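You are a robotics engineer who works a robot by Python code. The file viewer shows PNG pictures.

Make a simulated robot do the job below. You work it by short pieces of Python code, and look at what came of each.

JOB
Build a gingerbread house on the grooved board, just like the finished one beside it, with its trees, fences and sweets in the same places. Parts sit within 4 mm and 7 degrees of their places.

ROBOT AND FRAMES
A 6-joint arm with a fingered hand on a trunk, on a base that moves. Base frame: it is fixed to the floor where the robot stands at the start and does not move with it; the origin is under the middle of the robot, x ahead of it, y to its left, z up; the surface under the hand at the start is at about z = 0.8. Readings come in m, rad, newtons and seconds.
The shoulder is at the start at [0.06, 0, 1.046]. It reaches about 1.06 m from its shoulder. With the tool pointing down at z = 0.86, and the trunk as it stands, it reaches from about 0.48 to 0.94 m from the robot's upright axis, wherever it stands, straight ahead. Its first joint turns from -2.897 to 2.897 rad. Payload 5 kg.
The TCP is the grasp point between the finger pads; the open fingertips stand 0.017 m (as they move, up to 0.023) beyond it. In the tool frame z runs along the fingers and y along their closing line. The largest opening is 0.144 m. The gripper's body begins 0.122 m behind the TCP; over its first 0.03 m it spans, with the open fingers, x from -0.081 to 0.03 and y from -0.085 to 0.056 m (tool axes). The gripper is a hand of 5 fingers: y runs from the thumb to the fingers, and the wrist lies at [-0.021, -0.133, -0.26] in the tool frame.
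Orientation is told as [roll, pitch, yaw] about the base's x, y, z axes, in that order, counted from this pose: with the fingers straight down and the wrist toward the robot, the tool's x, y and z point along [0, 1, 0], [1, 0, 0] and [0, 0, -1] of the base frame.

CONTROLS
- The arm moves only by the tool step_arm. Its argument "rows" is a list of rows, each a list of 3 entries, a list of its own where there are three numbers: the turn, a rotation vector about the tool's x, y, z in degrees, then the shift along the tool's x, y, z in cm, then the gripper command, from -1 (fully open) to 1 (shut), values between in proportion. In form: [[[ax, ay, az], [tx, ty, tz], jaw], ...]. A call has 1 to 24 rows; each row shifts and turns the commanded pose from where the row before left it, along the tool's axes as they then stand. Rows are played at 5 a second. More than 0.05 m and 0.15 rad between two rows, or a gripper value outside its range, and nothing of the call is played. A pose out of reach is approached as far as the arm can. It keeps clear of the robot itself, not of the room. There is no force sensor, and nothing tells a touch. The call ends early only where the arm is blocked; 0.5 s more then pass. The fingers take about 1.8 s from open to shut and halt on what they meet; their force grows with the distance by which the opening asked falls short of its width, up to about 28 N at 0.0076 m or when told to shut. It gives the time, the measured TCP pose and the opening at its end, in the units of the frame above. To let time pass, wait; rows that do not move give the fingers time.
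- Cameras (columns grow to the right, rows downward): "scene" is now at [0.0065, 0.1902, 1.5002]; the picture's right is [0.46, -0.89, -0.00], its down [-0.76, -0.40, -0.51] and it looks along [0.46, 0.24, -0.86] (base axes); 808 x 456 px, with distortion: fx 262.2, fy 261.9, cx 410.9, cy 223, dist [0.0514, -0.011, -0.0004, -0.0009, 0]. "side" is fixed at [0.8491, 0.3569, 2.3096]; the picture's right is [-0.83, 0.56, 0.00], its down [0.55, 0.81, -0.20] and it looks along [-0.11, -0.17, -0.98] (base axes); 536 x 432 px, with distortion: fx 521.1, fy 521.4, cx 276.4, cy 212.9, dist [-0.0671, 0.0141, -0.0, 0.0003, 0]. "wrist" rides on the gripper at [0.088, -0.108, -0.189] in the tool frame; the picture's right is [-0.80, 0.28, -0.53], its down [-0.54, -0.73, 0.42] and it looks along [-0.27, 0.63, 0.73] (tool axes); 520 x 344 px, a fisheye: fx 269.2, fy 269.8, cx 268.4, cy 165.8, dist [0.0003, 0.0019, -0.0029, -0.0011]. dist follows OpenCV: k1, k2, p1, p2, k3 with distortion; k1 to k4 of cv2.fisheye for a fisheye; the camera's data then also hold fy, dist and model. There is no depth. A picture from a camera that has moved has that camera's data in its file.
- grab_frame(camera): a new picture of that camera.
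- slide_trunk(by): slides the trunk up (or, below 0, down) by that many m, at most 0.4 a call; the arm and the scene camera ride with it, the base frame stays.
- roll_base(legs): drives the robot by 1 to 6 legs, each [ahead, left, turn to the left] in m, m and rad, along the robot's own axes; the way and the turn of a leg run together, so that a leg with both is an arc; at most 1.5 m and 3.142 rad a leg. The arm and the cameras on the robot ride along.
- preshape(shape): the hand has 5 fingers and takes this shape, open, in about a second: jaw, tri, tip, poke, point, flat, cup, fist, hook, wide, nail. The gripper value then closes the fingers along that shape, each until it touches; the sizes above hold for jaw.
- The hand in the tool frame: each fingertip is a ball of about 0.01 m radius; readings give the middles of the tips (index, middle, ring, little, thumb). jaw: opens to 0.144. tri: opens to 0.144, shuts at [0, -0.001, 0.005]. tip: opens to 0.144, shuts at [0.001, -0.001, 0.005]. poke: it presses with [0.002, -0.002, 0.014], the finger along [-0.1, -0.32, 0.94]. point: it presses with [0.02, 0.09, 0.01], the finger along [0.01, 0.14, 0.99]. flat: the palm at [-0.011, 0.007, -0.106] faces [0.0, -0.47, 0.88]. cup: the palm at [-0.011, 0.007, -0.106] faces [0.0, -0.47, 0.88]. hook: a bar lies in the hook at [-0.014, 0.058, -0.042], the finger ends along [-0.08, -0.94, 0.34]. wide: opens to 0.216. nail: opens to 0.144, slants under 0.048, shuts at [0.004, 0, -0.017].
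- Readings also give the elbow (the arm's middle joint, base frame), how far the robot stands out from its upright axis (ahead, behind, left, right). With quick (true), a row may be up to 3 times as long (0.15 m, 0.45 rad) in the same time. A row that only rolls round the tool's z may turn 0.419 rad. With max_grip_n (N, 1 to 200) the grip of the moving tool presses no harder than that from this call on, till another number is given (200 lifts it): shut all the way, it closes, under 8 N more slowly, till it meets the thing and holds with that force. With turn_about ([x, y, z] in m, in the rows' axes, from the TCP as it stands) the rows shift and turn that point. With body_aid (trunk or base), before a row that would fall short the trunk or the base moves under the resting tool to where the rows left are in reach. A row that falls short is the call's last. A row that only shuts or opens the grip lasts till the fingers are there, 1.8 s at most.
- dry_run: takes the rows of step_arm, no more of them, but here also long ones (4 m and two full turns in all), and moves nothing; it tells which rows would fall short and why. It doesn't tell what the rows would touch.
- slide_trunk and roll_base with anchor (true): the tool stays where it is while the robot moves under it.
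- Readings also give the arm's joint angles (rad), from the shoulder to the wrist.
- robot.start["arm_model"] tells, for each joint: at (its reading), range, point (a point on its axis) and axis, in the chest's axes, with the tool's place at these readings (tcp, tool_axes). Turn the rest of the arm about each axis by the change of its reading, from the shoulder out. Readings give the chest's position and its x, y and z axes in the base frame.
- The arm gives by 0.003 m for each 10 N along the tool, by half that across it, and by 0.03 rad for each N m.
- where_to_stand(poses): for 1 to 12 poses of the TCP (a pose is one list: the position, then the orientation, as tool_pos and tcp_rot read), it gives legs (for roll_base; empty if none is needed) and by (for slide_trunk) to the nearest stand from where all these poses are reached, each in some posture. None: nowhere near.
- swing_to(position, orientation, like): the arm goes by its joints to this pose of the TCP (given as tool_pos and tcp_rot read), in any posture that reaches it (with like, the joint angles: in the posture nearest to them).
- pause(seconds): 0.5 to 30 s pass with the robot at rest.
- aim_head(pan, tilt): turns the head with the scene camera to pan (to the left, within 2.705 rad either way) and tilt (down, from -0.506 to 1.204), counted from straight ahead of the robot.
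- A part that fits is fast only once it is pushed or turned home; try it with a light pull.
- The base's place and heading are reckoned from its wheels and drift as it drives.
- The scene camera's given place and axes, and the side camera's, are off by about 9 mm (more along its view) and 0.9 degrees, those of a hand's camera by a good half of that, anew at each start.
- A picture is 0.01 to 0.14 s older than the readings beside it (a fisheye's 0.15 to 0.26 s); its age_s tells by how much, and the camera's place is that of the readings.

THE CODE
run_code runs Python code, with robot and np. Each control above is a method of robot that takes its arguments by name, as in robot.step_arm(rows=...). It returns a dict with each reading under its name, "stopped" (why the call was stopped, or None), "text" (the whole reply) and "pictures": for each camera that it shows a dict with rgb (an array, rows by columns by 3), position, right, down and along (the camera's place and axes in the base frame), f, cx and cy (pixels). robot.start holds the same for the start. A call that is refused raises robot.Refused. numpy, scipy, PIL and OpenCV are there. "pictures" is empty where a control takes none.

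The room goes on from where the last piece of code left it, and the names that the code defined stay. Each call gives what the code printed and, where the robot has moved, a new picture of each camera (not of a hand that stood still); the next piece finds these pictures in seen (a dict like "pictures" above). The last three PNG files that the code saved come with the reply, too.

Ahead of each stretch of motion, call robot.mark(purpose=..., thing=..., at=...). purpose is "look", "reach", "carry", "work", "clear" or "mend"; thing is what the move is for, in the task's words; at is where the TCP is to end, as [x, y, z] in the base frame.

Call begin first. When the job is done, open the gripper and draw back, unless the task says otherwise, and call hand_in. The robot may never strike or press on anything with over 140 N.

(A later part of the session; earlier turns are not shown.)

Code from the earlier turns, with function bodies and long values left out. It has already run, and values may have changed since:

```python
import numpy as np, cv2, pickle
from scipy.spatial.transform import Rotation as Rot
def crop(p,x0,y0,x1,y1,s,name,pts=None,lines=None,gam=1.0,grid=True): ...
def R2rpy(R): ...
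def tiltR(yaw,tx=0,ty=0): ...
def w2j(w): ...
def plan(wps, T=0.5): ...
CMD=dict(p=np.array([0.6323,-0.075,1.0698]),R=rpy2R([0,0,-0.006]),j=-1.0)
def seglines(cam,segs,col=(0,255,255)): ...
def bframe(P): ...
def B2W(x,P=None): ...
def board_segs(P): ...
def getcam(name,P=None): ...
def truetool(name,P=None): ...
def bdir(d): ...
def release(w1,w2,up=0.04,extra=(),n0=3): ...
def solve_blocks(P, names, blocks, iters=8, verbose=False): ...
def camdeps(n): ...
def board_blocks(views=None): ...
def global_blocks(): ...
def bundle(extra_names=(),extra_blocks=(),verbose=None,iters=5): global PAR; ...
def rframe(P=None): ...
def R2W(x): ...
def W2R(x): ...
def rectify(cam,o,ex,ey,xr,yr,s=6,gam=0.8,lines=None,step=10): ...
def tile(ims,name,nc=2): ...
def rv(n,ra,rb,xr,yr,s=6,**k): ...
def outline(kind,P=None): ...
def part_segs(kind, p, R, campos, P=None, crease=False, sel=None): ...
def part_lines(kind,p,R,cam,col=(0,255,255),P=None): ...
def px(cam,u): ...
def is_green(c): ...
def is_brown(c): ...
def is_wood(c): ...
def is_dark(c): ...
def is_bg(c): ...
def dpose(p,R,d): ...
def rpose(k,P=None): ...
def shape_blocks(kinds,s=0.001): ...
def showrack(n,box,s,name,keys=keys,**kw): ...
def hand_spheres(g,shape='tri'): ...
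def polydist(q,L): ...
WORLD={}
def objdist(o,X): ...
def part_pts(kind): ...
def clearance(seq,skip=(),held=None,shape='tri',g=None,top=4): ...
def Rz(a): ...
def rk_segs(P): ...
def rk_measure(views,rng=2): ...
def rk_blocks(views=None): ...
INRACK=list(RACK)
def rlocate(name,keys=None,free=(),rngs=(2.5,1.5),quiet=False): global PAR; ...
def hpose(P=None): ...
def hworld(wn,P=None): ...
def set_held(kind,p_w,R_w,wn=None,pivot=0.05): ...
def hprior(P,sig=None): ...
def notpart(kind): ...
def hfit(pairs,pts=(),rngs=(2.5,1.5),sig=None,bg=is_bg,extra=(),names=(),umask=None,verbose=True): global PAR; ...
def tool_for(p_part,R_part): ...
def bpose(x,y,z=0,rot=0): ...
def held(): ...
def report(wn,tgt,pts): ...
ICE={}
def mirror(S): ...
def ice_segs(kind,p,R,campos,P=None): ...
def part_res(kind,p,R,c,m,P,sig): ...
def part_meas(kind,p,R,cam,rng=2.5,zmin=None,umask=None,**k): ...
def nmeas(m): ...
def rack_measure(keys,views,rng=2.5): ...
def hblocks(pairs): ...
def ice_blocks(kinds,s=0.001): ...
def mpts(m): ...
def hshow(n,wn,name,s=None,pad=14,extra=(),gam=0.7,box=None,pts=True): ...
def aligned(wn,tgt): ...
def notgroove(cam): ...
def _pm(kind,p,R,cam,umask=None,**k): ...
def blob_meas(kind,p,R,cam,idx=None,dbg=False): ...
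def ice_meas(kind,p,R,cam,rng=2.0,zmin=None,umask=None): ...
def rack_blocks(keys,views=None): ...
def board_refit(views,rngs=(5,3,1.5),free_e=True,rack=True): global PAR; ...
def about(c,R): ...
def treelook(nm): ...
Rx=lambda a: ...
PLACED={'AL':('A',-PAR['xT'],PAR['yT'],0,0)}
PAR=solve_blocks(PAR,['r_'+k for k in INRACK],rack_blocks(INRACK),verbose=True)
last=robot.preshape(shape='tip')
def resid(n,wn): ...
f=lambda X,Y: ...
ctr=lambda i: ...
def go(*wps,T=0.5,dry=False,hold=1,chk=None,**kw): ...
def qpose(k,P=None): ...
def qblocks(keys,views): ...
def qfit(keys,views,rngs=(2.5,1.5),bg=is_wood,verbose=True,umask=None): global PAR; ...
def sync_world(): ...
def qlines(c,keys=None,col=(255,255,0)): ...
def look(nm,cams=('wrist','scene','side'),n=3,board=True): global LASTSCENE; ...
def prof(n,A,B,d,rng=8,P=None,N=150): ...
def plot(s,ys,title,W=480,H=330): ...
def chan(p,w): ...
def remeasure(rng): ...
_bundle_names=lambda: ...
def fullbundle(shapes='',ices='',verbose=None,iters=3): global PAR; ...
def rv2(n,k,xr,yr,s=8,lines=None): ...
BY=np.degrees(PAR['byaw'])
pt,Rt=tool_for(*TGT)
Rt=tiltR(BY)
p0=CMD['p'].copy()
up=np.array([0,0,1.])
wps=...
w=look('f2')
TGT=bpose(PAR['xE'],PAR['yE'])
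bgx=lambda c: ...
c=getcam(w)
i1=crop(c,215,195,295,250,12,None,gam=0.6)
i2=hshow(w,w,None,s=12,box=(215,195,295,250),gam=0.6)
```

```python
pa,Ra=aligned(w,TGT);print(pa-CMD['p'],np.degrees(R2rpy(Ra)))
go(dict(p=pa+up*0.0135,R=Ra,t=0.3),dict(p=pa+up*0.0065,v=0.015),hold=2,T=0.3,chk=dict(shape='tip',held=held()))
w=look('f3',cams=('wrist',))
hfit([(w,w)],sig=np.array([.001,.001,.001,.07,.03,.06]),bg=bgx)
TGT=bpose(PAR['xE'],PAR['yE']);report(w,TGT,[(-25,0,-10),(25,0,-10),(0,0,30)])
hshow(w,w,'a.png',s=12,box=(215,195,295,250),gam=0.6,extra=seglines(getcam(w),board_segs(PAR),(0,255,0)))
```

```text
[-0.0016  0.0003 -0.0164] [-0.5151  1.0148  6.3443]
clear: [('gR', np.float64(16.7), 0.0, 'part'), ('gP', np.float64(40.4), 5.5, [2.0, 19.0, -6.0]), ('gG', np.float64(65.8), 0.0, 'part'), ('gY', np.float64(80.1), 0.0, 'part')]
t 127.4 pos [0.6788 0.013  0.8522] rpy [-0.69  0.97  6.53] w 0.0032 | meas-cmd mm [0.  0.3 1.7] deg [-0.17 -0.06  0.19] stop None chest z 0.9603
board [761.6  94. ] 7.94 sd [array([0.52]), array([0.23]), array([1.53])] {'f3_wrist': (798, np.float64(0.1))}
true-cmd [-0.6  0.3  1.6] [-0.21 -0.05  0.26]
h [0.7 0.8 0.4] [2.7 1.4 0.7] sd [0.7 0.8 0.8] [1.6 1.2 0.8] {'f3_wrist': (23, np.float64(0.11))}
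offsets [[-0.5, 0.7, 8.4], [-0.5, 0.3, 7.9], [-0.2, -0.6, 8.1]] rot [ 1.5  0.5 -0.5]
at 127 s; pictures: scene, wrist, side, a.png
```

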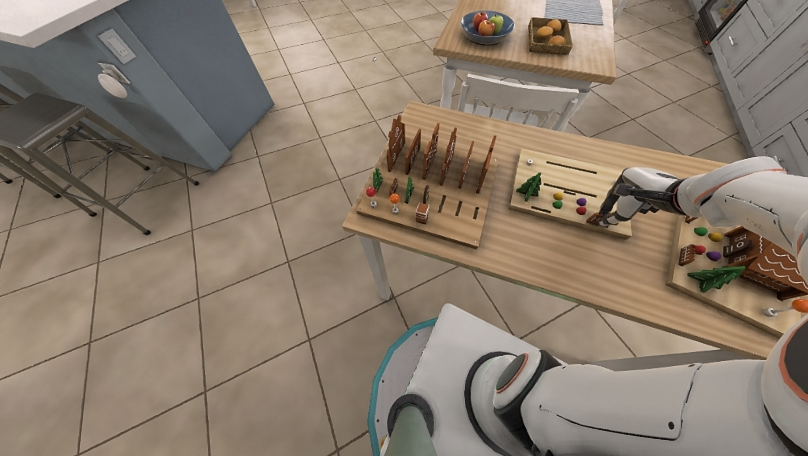

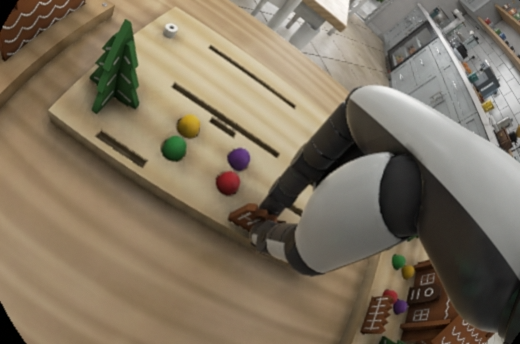

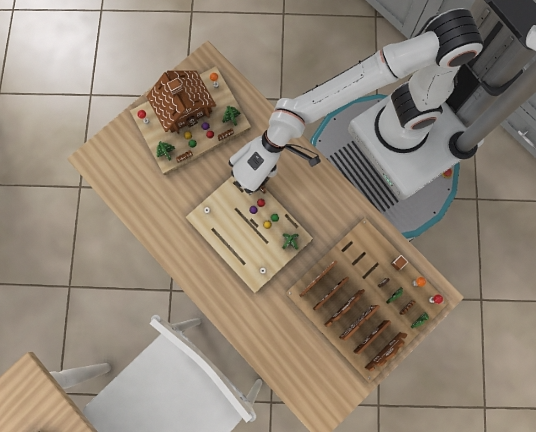

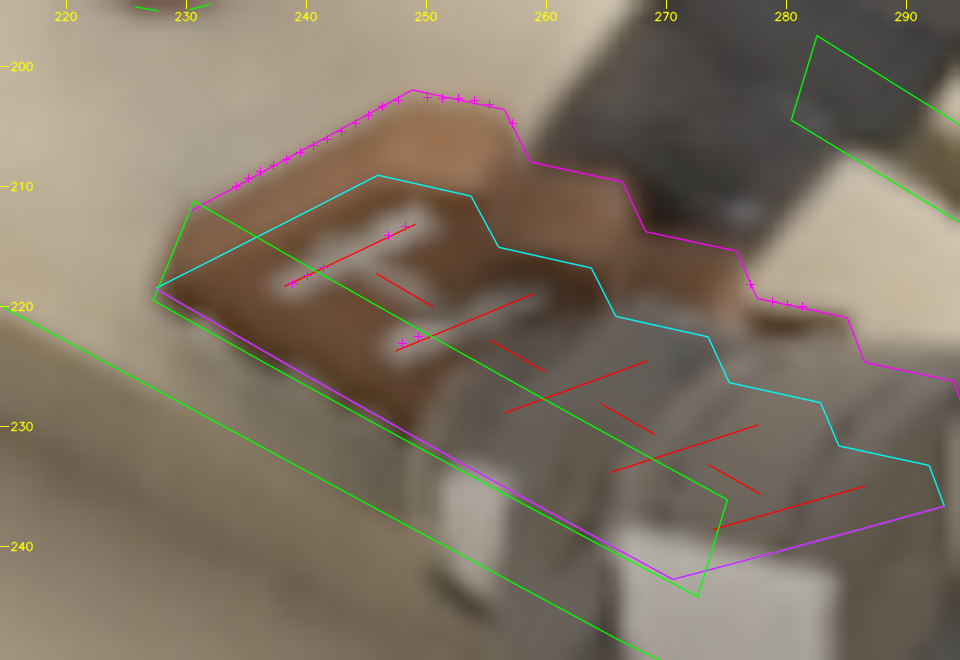

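```python
Rb=bframe(PAR)[1]
z0=last['tool_pos'][2]
go(dict(p=CMD['p']+Rb@np.array([0.0005,-0.0003,-0.0025]),t=0.3),hold=2,T=0.2)
print('dz',(last['tool_pos'][2]-z0)*1000)
```

```text
t 128.4 pos [0.6776 0.012  0.85  ] rpy [-0.74  0.97  6.53] w 0.0033 | meas-cmd mm [-1.  -0.2  2. ] deg [-0.22 -0.07  0.19] stop None chest z 0.9603
dz -2.1999999999999797
at 128 s; pictures: scene, wrist, side
```

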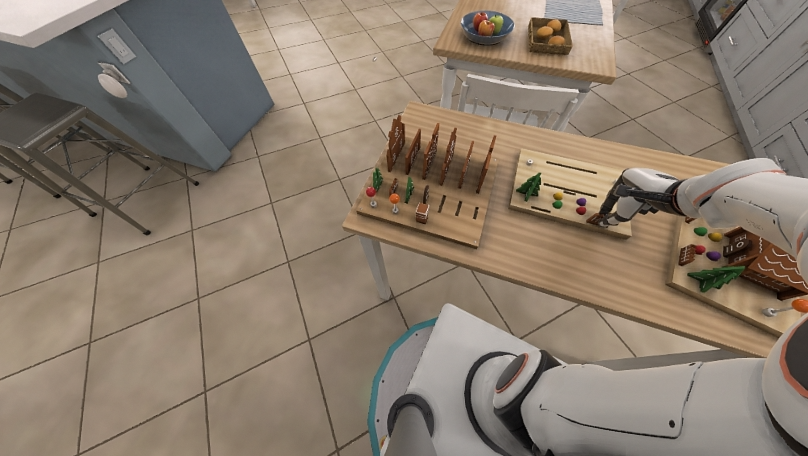

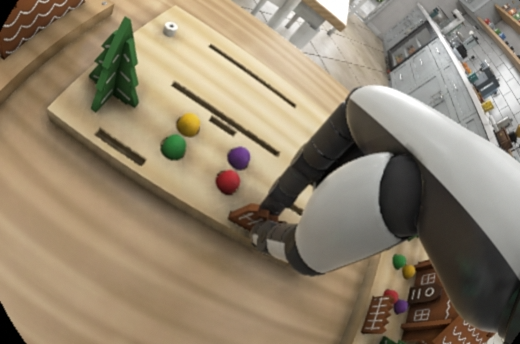

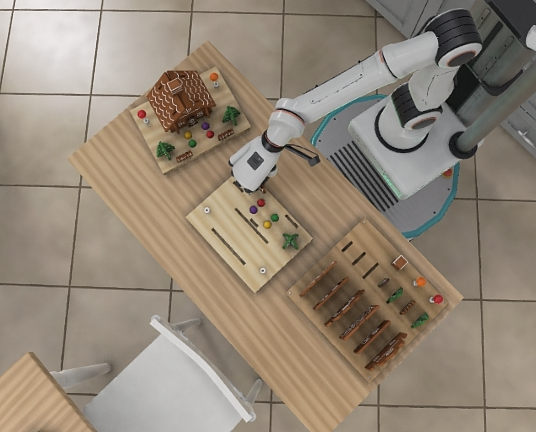

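```python
w=look('f4',cams=('wrist',))
hfit([(w,w)],sig=np.array([.001,.001,.002,.07,.03,.06]),bg=is_bg)
TGT=bpose(PAR['xE'],PAR['yE']);report(w,TGT,[(-25,0,-10),(25,0,-10),(0,0,30)])
tile([crop(getcam(n),220,195,285,240,10,None,gam=0.6,lines=seglines(getcam(n),board_segs(PAR),(0,255,0))) for n in ('f1_wrist','f2_wrist','f3_wrist','f4_wrist')],'a.png')
```

```text
board [760.9  94. ] 7.95 sd [array([0.51]), array([0.23]), array([1.52])] {'f4_wrist': (802, np.float64(0.1))}
true-cmd [-0.6 -0.1  2.2] [-0.26 -0.09  0.26]
h [1.2 0.3 2. ] [3.9 2.6 0.7] sd [0.7 0.9 1.1] [1.6 1.3 0.9] {'f4_wrist': (23, np.float64(0.15))}
offsets [[0.4, 1.1, 8.6], [0.4, 0.6, 7.2], [1.5, -1.0, 7.8]] rot [ 2.7  1.6 -0.6]
at 128 s; pictures: a.png
```

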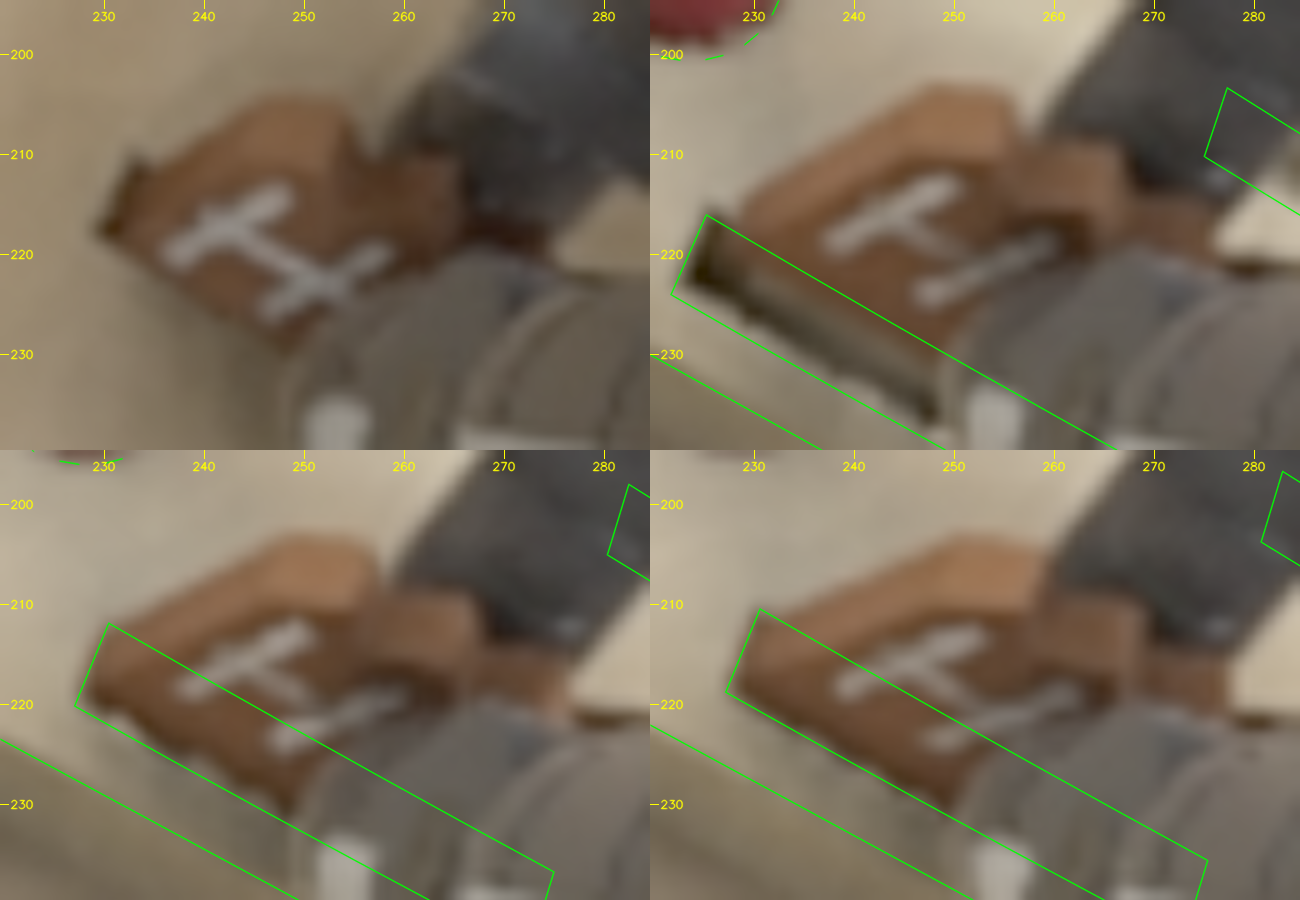

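```python
w=look('f5',n=6)
o,Rb=bframe(PAR);oc=B2W([PAR['xE'],PAR['yE'],0])
G=np.array([[-26,-4.5],[26,-4.5],[26,4.5],[-26,4.5]])
ims=[rectify(getcam(n),oc,Rb[:,0],Rb[:,1],(-35,30),(-14,18),s=14,gam=0.6,lines=L,step=5) for n in ('f5_wrist','f5_scene') for L in ([G],)]
ims+=[rectify(getcam('f5_wrist'),oc,Rb[:,0],Rb[:,1],(-35,30),(-14,18),s=14,gam=0.6,step=50)]
tile(ims,'a.png',1);print(PAR['gw'],PAR['el'])
```

```text
board [762.  94.] 7.89 sd [array([0.11]), array([0.14]), array([0.98])] {'f5_wrist': (793, np.float64(0.1)), 'f5_scene': (170, np.float64(0.13)), 'f5_side': (368, np.float64(0.08))}
true-cmd [ 0.3 -0.   2.3] [-0.26 -0.07  0.2 ]
0.004485162318060031 0.02590438943961938
at 128 s; pictures: a.png
```

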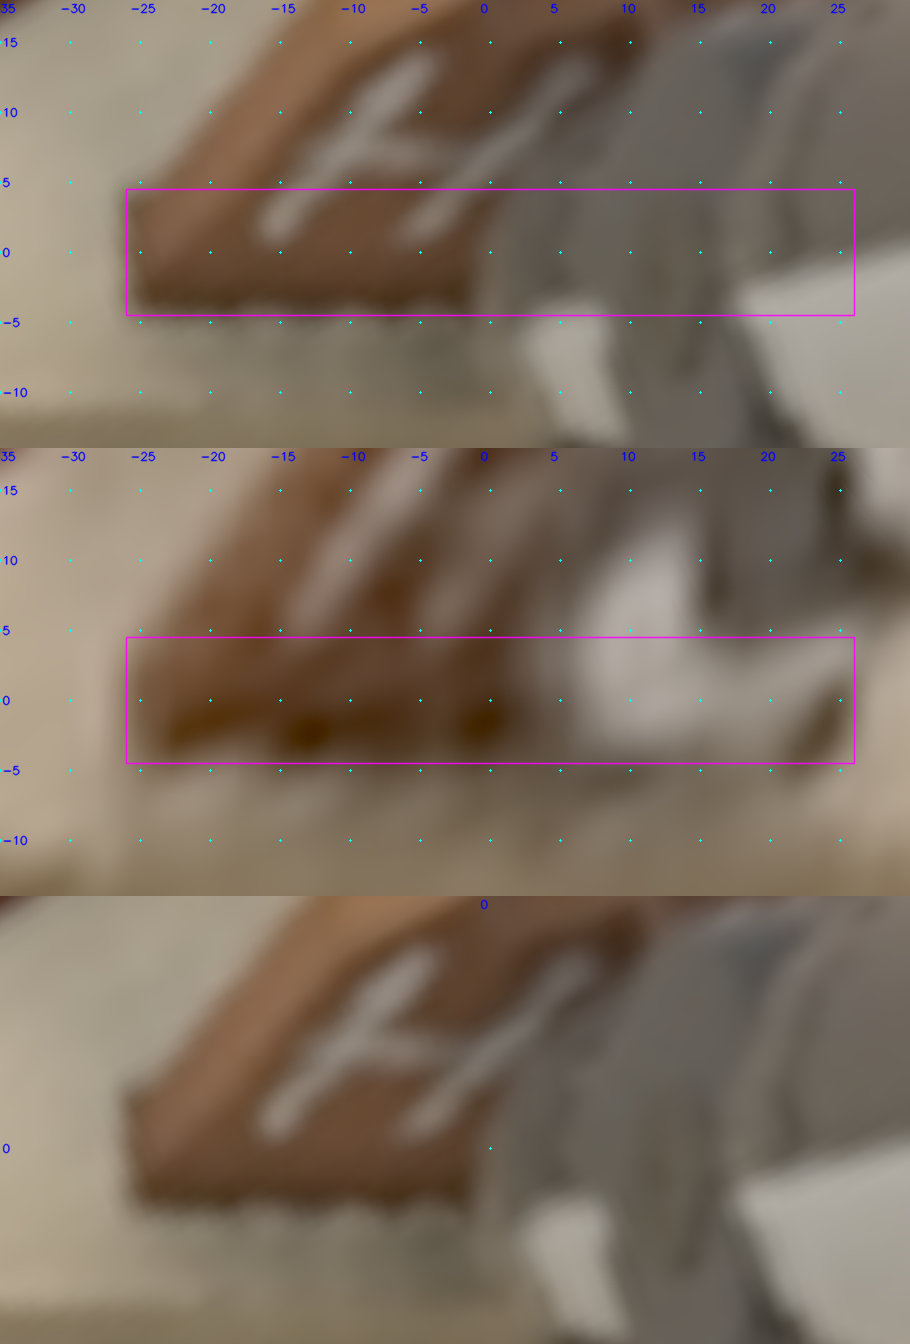

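```python
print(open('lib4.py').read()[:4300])
hfit([(w,w)],sig=np.array([.002,.0007,.003,.12,.12,.08]),bg=is_bg,rngs=(3,2,1.5));resid(w,w)
TGT=bpose(PAR['xE'],PAR['yE']);report(w,TGT,[(-25,0,-10),(25,0,-10),(0,0,30)])
hshow(w,w,'a.png',s=14,box=(218,195,295,240),gam=0.6,extra=seglines(getcam(w),board_segs(PAR),(0,255,0)))
```

```text
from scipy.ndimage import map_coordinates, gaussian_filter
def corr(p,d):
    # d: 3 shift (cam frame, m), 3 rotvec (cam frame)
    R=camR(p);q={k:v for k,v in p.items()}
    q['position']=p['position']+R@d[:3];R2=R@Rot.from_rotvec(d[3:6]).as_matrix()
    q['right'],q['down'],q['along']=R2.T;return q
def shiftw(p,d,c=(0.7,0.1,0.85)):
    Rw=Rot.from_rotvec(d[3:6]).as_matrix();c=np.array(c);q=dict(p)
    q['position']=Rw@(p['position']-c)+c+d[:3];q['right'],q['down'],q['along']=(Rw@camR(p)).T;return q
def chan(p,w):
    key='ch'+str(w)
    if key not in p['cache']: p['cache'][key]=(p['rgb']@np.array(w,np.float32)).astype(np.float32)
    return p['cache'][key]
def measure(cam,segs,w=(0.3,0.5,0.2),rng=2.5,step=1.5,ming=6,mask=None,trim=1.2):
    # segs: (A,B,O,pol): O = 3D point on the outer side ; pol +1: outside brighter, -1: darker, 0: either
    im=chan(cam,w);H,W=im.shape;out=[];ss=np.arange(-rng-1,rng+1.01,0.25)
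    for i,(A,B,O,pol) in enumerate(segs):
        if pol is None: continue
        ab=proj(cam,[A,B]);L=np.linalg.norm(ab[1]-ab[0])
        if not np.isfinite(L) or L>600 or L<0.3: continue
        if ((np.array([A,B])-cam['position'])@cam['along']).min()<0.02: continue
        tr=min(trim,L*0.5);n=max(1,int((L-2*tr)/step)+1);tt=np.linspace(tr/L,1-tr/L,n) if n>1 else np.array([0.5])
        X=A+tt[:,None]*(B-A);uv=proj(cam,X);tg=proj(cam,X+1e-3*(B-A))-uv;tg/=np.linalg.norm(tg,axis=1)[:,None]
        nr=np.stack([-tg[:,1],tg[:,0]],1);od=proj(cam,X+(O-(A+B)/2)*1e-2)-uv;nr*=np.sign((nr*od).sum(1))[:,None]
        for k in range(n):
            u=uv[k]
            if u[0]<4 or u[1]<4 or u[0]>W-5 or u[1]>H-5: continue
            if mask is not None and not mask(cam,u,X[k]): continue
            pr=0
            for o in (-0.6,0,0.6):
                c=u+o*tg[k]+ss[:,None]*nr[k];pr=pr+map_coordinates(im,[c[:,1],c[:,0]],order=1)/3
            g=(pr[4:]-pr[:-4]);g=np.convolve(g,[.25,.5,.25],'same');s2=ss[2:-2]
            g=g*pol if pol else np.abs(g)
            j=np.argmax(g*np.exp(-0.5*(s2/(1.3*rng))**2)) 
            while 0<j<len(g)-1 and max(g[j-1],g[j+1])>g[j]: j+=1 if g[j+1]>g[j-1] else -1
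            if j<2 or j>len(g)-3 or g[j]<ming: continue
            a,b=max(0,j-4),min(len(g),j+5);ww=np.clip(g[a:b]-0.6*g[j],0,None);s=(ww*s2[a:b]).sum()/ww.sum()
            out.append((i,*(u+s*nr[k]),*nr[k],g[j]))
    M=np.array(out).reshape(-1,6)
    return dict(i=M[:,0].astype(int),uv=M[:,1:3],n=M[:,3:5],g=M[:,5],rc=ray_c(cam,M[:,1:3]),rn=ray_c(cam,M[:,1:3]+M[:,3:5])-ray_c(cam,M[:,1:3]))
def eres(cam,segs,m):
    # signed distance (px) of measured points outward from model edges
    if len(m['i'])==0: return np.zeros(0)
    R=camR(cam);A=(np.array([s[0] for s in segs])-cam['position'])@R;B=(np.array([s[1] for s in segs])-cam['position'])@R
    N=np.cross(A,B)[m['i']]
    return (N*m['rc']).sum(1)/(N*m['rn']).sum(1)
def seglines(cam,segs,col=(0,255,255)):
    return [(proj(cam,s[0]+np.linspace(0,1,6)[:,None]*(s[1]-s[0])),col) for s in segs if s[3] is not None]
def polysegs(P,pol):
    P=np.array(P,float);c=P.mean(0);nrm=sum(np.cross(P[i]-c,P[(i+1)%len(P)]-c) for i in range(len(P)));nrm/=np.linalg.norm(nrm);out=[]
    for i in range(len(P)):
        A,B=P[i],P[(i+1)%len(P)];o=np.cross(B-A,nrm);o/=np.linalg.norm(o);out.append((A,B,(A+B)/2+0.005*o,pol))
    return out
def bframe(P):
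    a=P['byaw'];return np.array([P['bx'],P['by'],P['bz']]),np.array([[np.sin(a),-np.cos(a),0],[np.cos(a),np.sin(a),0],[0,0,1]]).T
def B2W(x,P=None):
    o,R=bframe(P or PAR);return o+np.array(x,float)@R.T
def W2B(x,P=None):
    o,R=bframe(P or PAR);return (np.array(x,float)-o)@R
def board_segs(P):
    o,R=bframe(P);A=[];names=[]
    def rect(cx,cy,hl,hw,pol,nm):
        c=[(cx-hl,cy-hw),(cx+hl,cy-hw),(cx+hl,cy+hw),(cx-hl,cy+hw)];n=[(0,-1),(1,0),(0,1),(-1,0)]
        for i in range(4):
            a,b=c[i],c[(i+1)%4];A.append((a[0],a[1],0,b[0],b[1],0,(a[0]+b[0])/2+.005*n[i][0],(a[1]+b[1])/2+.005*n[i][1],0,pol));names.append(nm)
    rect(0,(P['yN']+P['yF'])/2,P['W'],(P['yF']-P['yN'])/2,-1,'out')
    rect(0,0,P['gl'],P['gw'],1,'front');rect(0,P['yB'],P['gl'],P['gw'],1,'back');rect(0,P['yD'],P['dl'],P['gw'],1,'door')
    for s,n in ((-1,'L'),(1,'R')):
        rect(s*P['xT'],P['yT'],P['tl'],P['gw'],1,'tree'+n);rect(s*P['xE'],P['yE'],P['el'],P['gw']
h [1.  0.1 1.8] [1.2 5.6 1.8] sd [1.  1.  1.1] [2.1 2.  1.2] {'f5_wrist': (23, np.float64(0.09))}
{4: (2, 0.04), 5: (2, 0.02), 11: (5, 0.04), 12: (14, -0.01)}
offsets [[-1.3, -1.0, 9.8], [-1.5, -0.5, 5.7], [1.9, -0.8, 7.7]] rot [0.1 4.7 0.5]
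at 128 s; pictures: a.png
```

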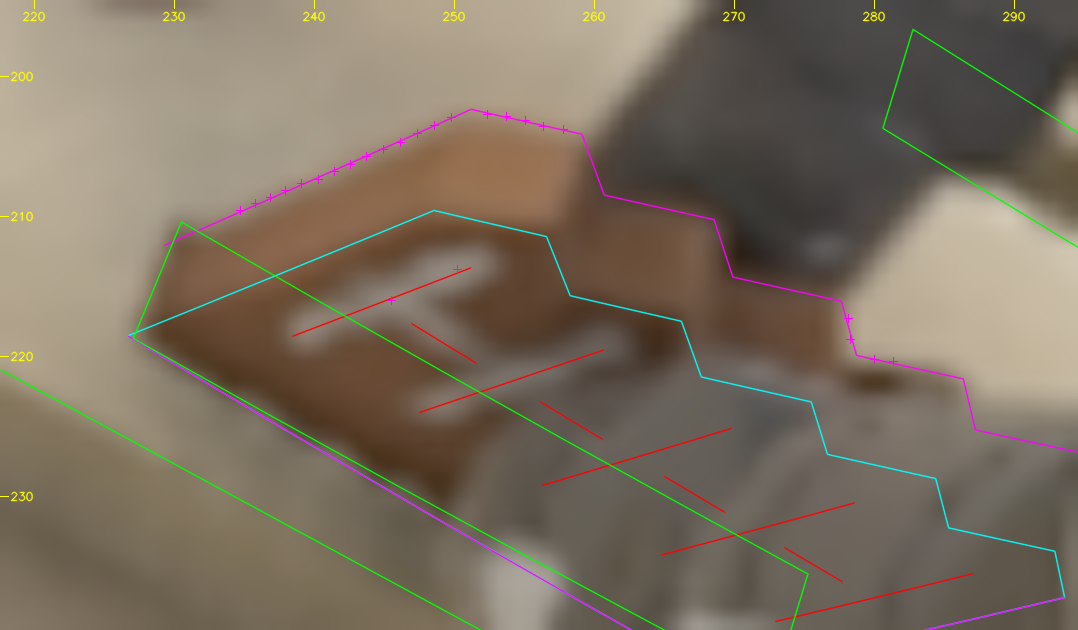

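```python
robot.mark(purpose='mend',thing='fence',at=[float(x) for x in CMD['p']-up*0.006])
pw,Rw=hworld(w);cb=pw+Rw@np.array([0,0,-0.01]);ptool,_=truetool(w)
def rotabout(p,R,c,rv):
    Q=Rot.from_rotvec(rv).as_matrix();return c+Q@(p-c),Q@R
pfree=CMD['p']+up*0.0017   # command that leaves the tool where it is, unloaded
p1=pfree+up*0.0006+Rb[:,0]*0.0015
p2,R2_=rotabout(pfree,CMD['R'],cb+(pfree-ptool),-np.radians(4.5)*Rb[:,1]);p2=p2+Rb[:,0]*0.0014
print((p1-CMD['p'])*1000,(p2-CMD['p'])*1000)
go(dict(p=pfree+up*0.0006,t=0.2),dict(p=p1,t=0.3),dict(p=p1-up*0.0015,t=0.3),dict(p=p2-up*0.004,R=R2_,t=0.6),hold=2,T=0.15)
w=look('f6')
hfit([(w,w)],sig=np.array([.002,.0007,.003,.12,.12,.08]),bg=is_bg,rngs=(3,2,1.5))
TGT=bpose(PAR['xE'],PAR['yE']);report(w,TGT,[(-25,0,-10),(25,0,-10),(0,0,30)])
hshow(w,w,'a.png',s=14,box=(218,195,295,240),gam=0.6,extra=seglines(getcam(w),board_segs(PAR),(0,255,0)))
```

```text
[ 0.2058 -1.4858  2.3   ] [-0.1621  1.17    1.6807]
t 130.9 pos [0.677  0.0141 0.8462] rpy [-4.87  0.8   6.47] w 0.0021 | meas-cmd mm [-1.4  0.7  0.5] deg [ 0.15 -0.07  0.2 ] stop None chest z 0.9603
board [762.1  94. ] 7.89 sd [array([0.11]), array([0.14]), array([0.98])] {'f6_wrist': (769, np.float64(0.1)), 'f6_scene': (163, np.float64(0.12)), 'f6_side': (373, np.float64(0.08))}
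true-cmd [-0.2  0.8  0.5] [0.18 0.01 0.18]
h [4.1 0.3 4.7] [3.  8.7 0.1] sd [1.2 1.  1.1] [2.2 2.4 1.4] {'f6_wrist': (21, np.float64(0.15))}
offsets [[0.2, 0.5, 8.5], [0.1, -0.5, 5.3], [2.7, -1.4, 6.8]] rot [ 1.9  3.7 -1.2]
at 131 s; pictures: scene, wrist, side, a.png
```

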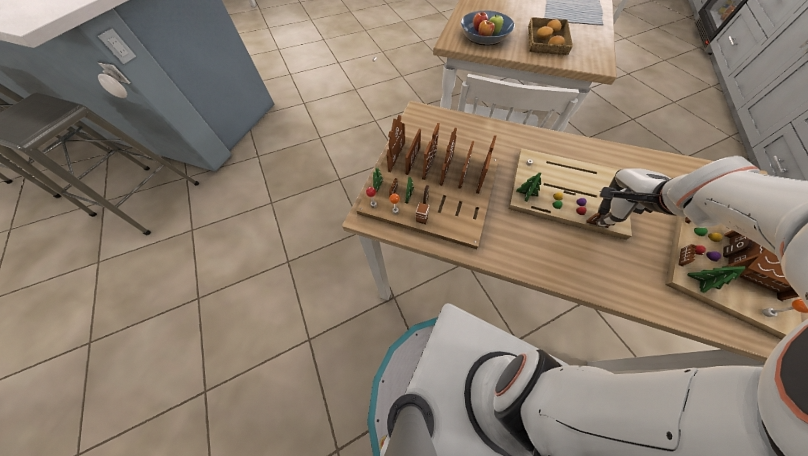

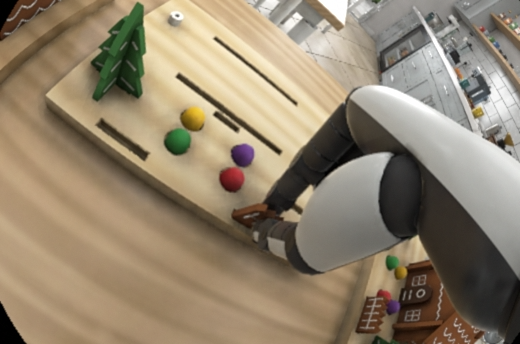

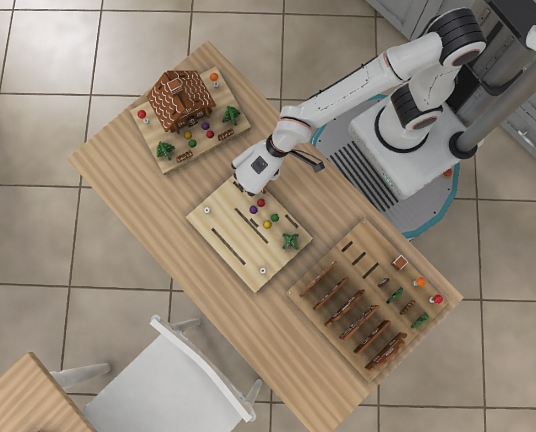

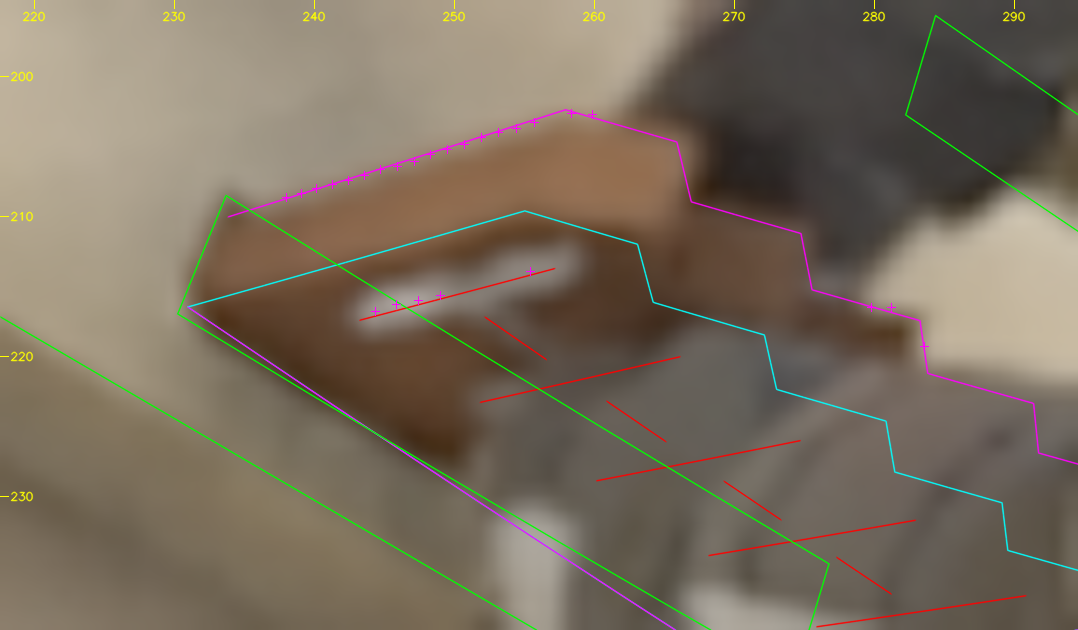

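```python
p0=CMD['p'].copy()
go(dict(p=p0+up*0.0028,t=0.3),dict(p=p0+up*0.0028,t=0.2),dict(p=p0+up*0.0025+Rb[:,0]*0.0022,t=0.4),hold=2,T=0.1)
w=look('f7')
hfit([(w,w)],sig=np.array([.004,.0007,.004,.12,.2,.08]),bg=is_bg,rngs=(3,2,1.5))
TGT=bpose(PAR['xE'],PAR['yE']);report(w,TGT,[(-25,0,-10),(25,0,-10),(0,0,30)])
hshow(w,w,'a.png',s=14,box=(218,195,295,240),gam=0.6,extra=seglines(getcam(w),board_segs(PAR),(0,255,0)))
oc=B2W([PAR['xE'],PAR['yE'],0])
tile([rectify(getcam(n),oc,Rb[:,0],Rb[:,1],(-35,30),(-14,18),s=14,gam=0.6,lines=L,step=5) for n,L in (('f6_wrist',[]),('f7_wrist',[]),('f7_wrist',[G]))],'b.png',1)
```

```text
t 132.3 pos [0.6781 0.0123 0.8486] rpy [-4.81  0.74  6.36] w 0.0024 | meas-cmd mm [-0.6  1.1  0.4] deg [ 0.22 -0.12  0.09] stop None chest z 0.9603
board [762.1  94.1] 7.87 sd [array([0.11]), array([0.15]), array([0.99])] {'f7_wrist': (772, np.float64(0.09)), 'f7_scene': (168, np.float64(0.13)), 'f7_side': (381, np.float64(0.09))}
true-cmd [-0.1  0.8  0.9] [0.19 0.01 0.17]
h [3.1 0.4 5.5] [ 0.3 11.4  1. ] sd [1.  1.  1.1] [2.1 2.2 1.3] {'f7_wrist': (26, np.float64(0.09))}
offsets [[0.2, -1.1, 13.4], [-0.2, -1.5, 7.8], [4.5, -0.7, 10.3]] rot [-0.8  6.4 -0.4]
at 132 s; pictures: scene, wrist, side, a.png, b.png
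```

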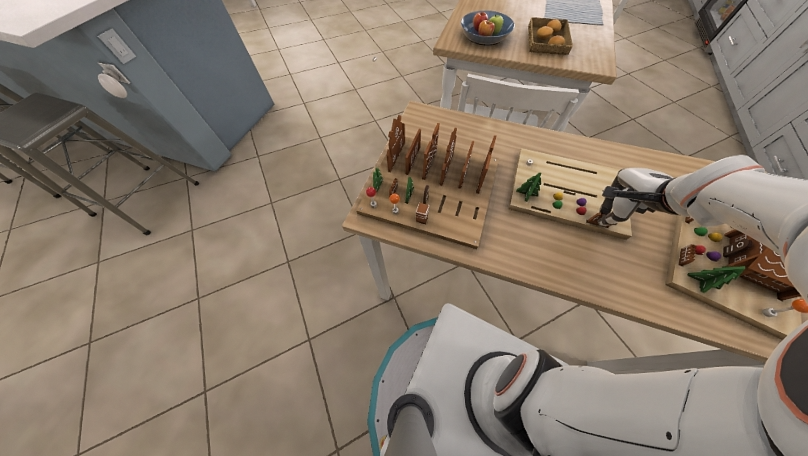

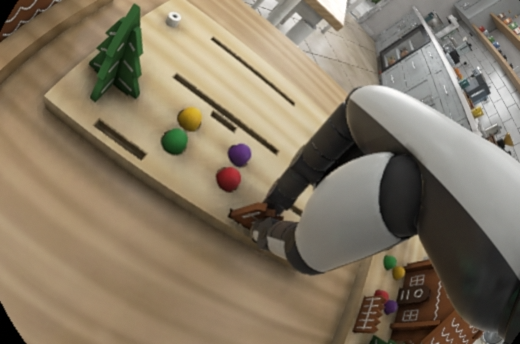

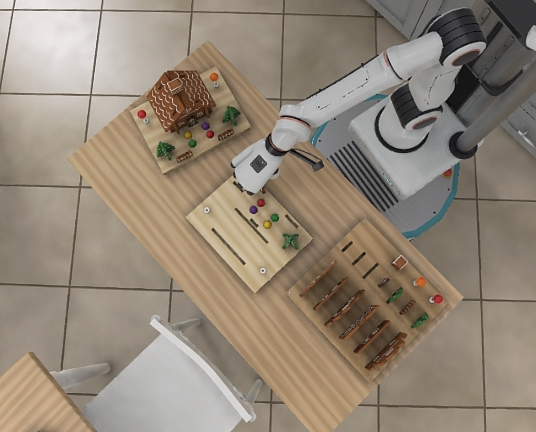

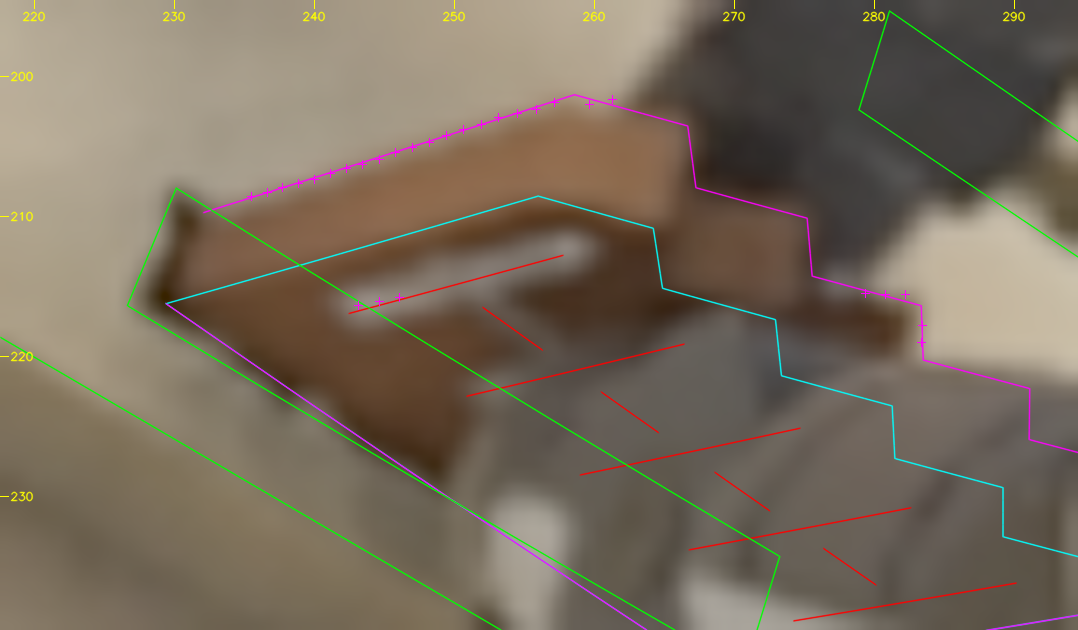

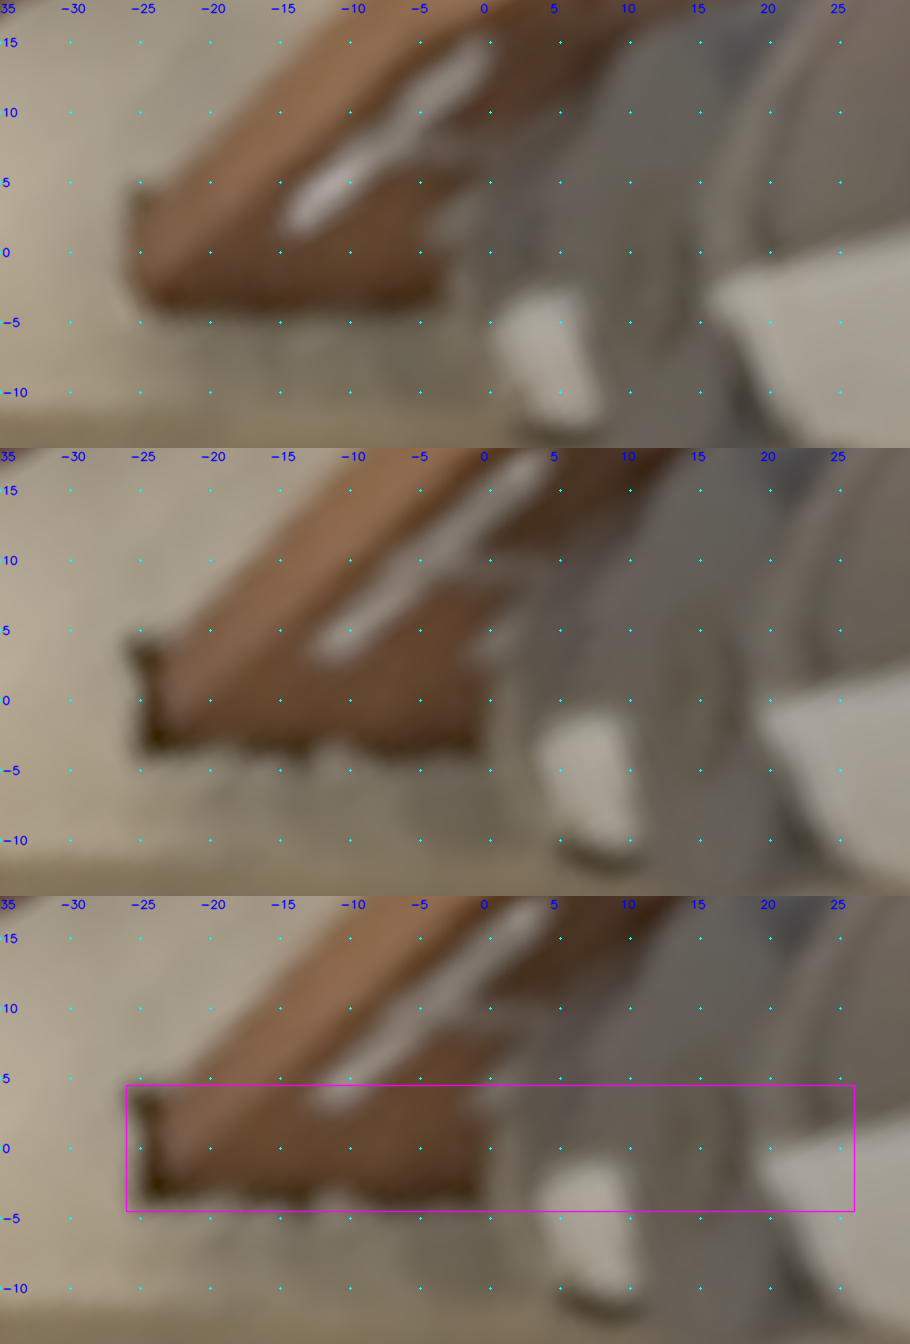

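```python
p0=CMD['p'].copy()
go(dict(p=p0-up*0.0062+Rb[:,0]*0.0003,v=0.012),hold=2,T=0.1)
w=look('f8')
hfit([(w,w)],sig=np.array([.005,.0007,.005,.12,.3,.08]),bg=is_bg,rngs=(3,2,1.5))
TGT=bpose(PAR['xE'],PAR['yE']);report(w,TGT,[(-25,0,-10),(25,0,-10),(0,0,30)])
hshow(w,w,'a.png',s=14,box=(218,195,295,240),gam=0.6,extra=seglines(getcam(w),board_segs(PAR),(0,255,0)))
tile([rectify(getcam(n),oc,Rb[:,0],Rb[:,1],(-35,30),(-14,18),s=14,gam=0.6,lines=L,step=5) for n,L in (('f7_wrist',[]),('f8_wrist',[]),('f8_wrist',[G]))],'b.png',1)
```

```text
t 133.7 pos [0.6782 0.0118 0.8423] rpy [-4.81  0.86  6.36] w 0.0025 | meas-cmd mm [-0.5  0.9  0.3] deg [ 0.2  -0.01  0.09] stop None chest z 0.9603
board [762.  94.] 7.84 sd [array([0.11]), array([0.17]), array([1.03])] {'f8_wrist': (770, np.float64(0.1)), 'f8_scene': (164, np.float64(0.12)), 'f8_side': (370, np.float64(0.08))}
true-cmd [-0.   1.6  0.5] [0.21 0.02 0.12]
h [3.1 0.4 5.4] [-1.  11.6  0.7] sd [1.1 1.  1.1] [2.  2.2 1.4] {'f8_wrist': (22, np.float64(0.11))}
offsets [[-0.4, -1.2, 6.8], [-0.7, -2.0, 1.0], [4.1, -0.2, 3.6]] rot [-2.   6.7 -0.8]
at 134 s; pictures: scene, wrist, side, a.png, b.png
```

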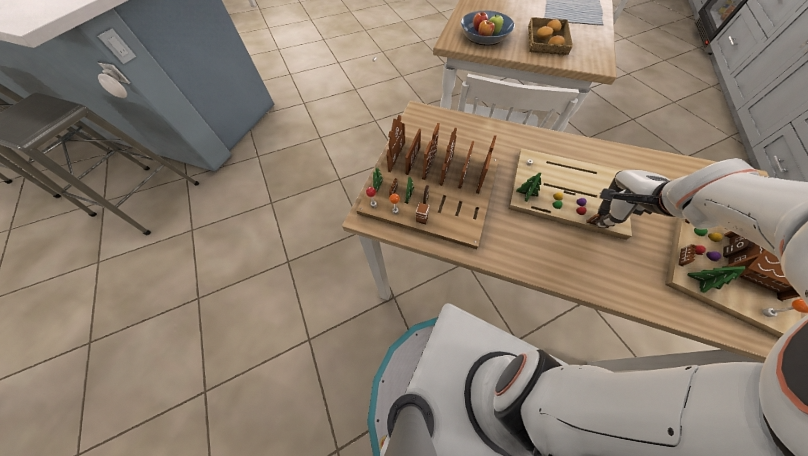

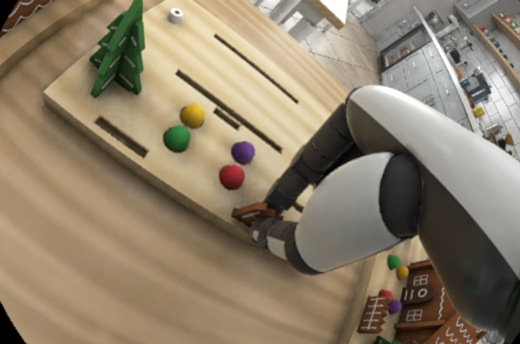

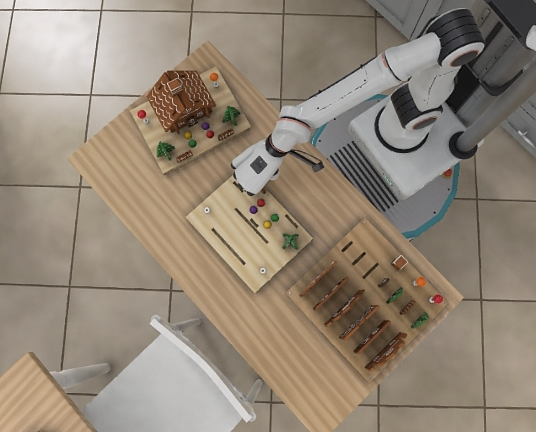

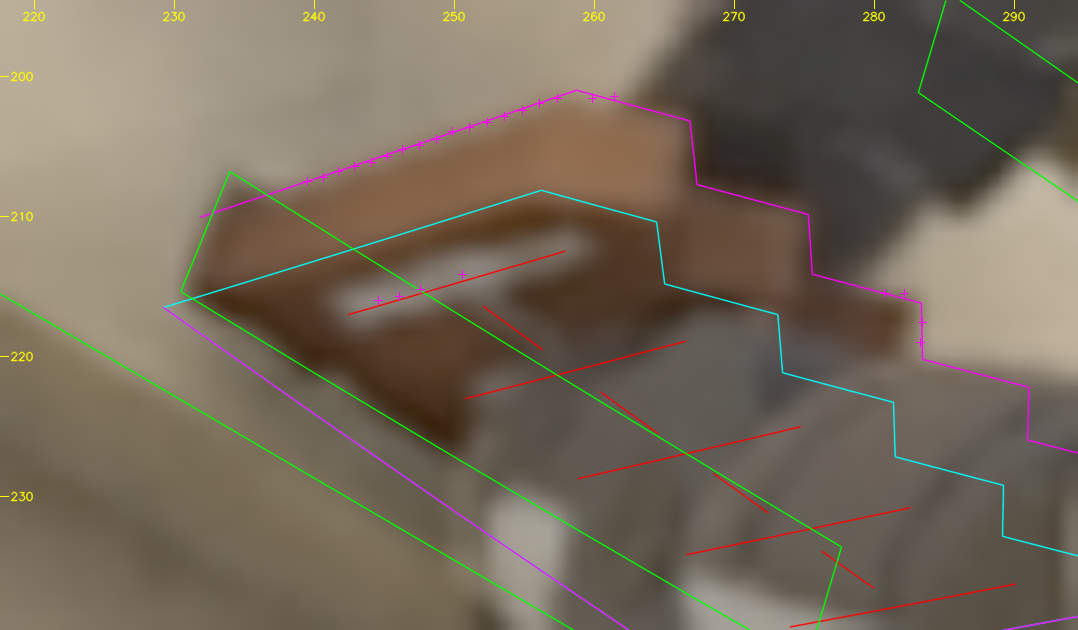

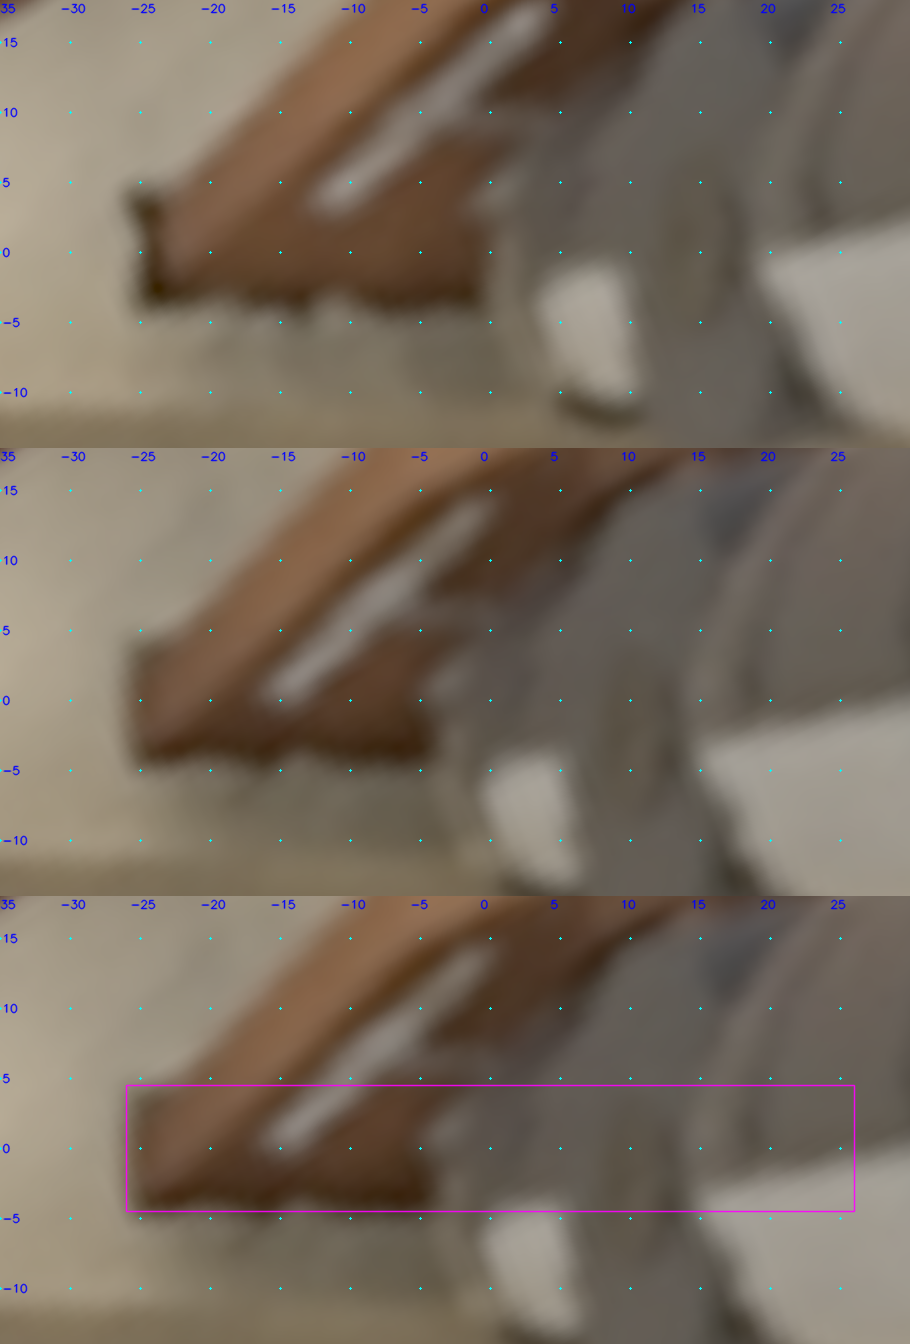

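```python
p0=CMD['p'].copy()
robot.mark(purpose='carry',thing='fence',at=[float(x) for x in p0-up*0.0022-Rb[:,0]*0.003])
go(dict(p=p0-up*0.0022-Rb[:,0]*0.003,t=0.4),hold=0,T=0.1)
PLACED['FR']=('F',PAR['xE'],PAR['yE'],0,0);sync_world()
RYW=np.degrees(PAR['ryaw']);print(RYW)
pT,RT=rpose('T4');Rg=tiltR(RYW+90);pg=pT+up*0.030+Rg@np.array([0,0.0008,0])
robot.mark(purpose='clear',thing='fence',at=[float(x) for x in CMD['p']+up*0.045])
seq=release(0.006,0.018,up=0.045,extra=[dict(p=[0.60,0.20,0.93],R=tiltR(45)),dict(p=pg+up*0.10+[0.0,-0.03,0],R=Rg),dict(p=pg+up*0.075,v=0.1)])
clearance(seq,shape='tip',skip=('FR',))
sv=dict(CMD);CMD.update(p=pg+up*0.075,R=Rg,j=w2j(0.018));clearance(plan([dict(p=pg)]),shape='tip');CMD.update(sv)
```

```text
t 134.7 pos [0.6788 0.0136 0.8392] rpy [-4.93  0.97  6.42] w 0.0025 | meas-cmd mm [ 0.5 -0.3 -0.6] deg [0.08 0.09 0.15] stop None chest z 0.9603
8.176678094764386
{'n': 24, 'err': np.float64(0.0), 'sv': np.float64(0.044), 'dq': np.float64(0.13), 'q': array([-0.78,  0.24,  0.  ,  1.7 ,  0.38,  1.06, -1.56])}
clear: [('gR', np.float64(18.9), 2.5, [2.0, 18.0, 5.0]), ('T4', np.float64(25.1), 23.5, [0.0, -20.0, 5.0]), ('gP', np.float64(31.3), 2.5, [2.0, 28.0, -12.0]), ('T3', np.float64(35.2), 19.0, [0.0, -20.0, 5.0])]
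clear: [('T4', np.float64(3.9), 3.5, [0.0, -20.0, 5.0]), ('F2', np.float64(7.4), 4.5, [0.0, -31.0, -12.0]), ('G2', np.float64(19.7), 4.5, [-60.0, 9.0, -81.0]), ('T3', np.float64(28.9), 4.5, [0.0, -52.0, -64.0])]
at 135 s; pictures: scene, wrist, side
```

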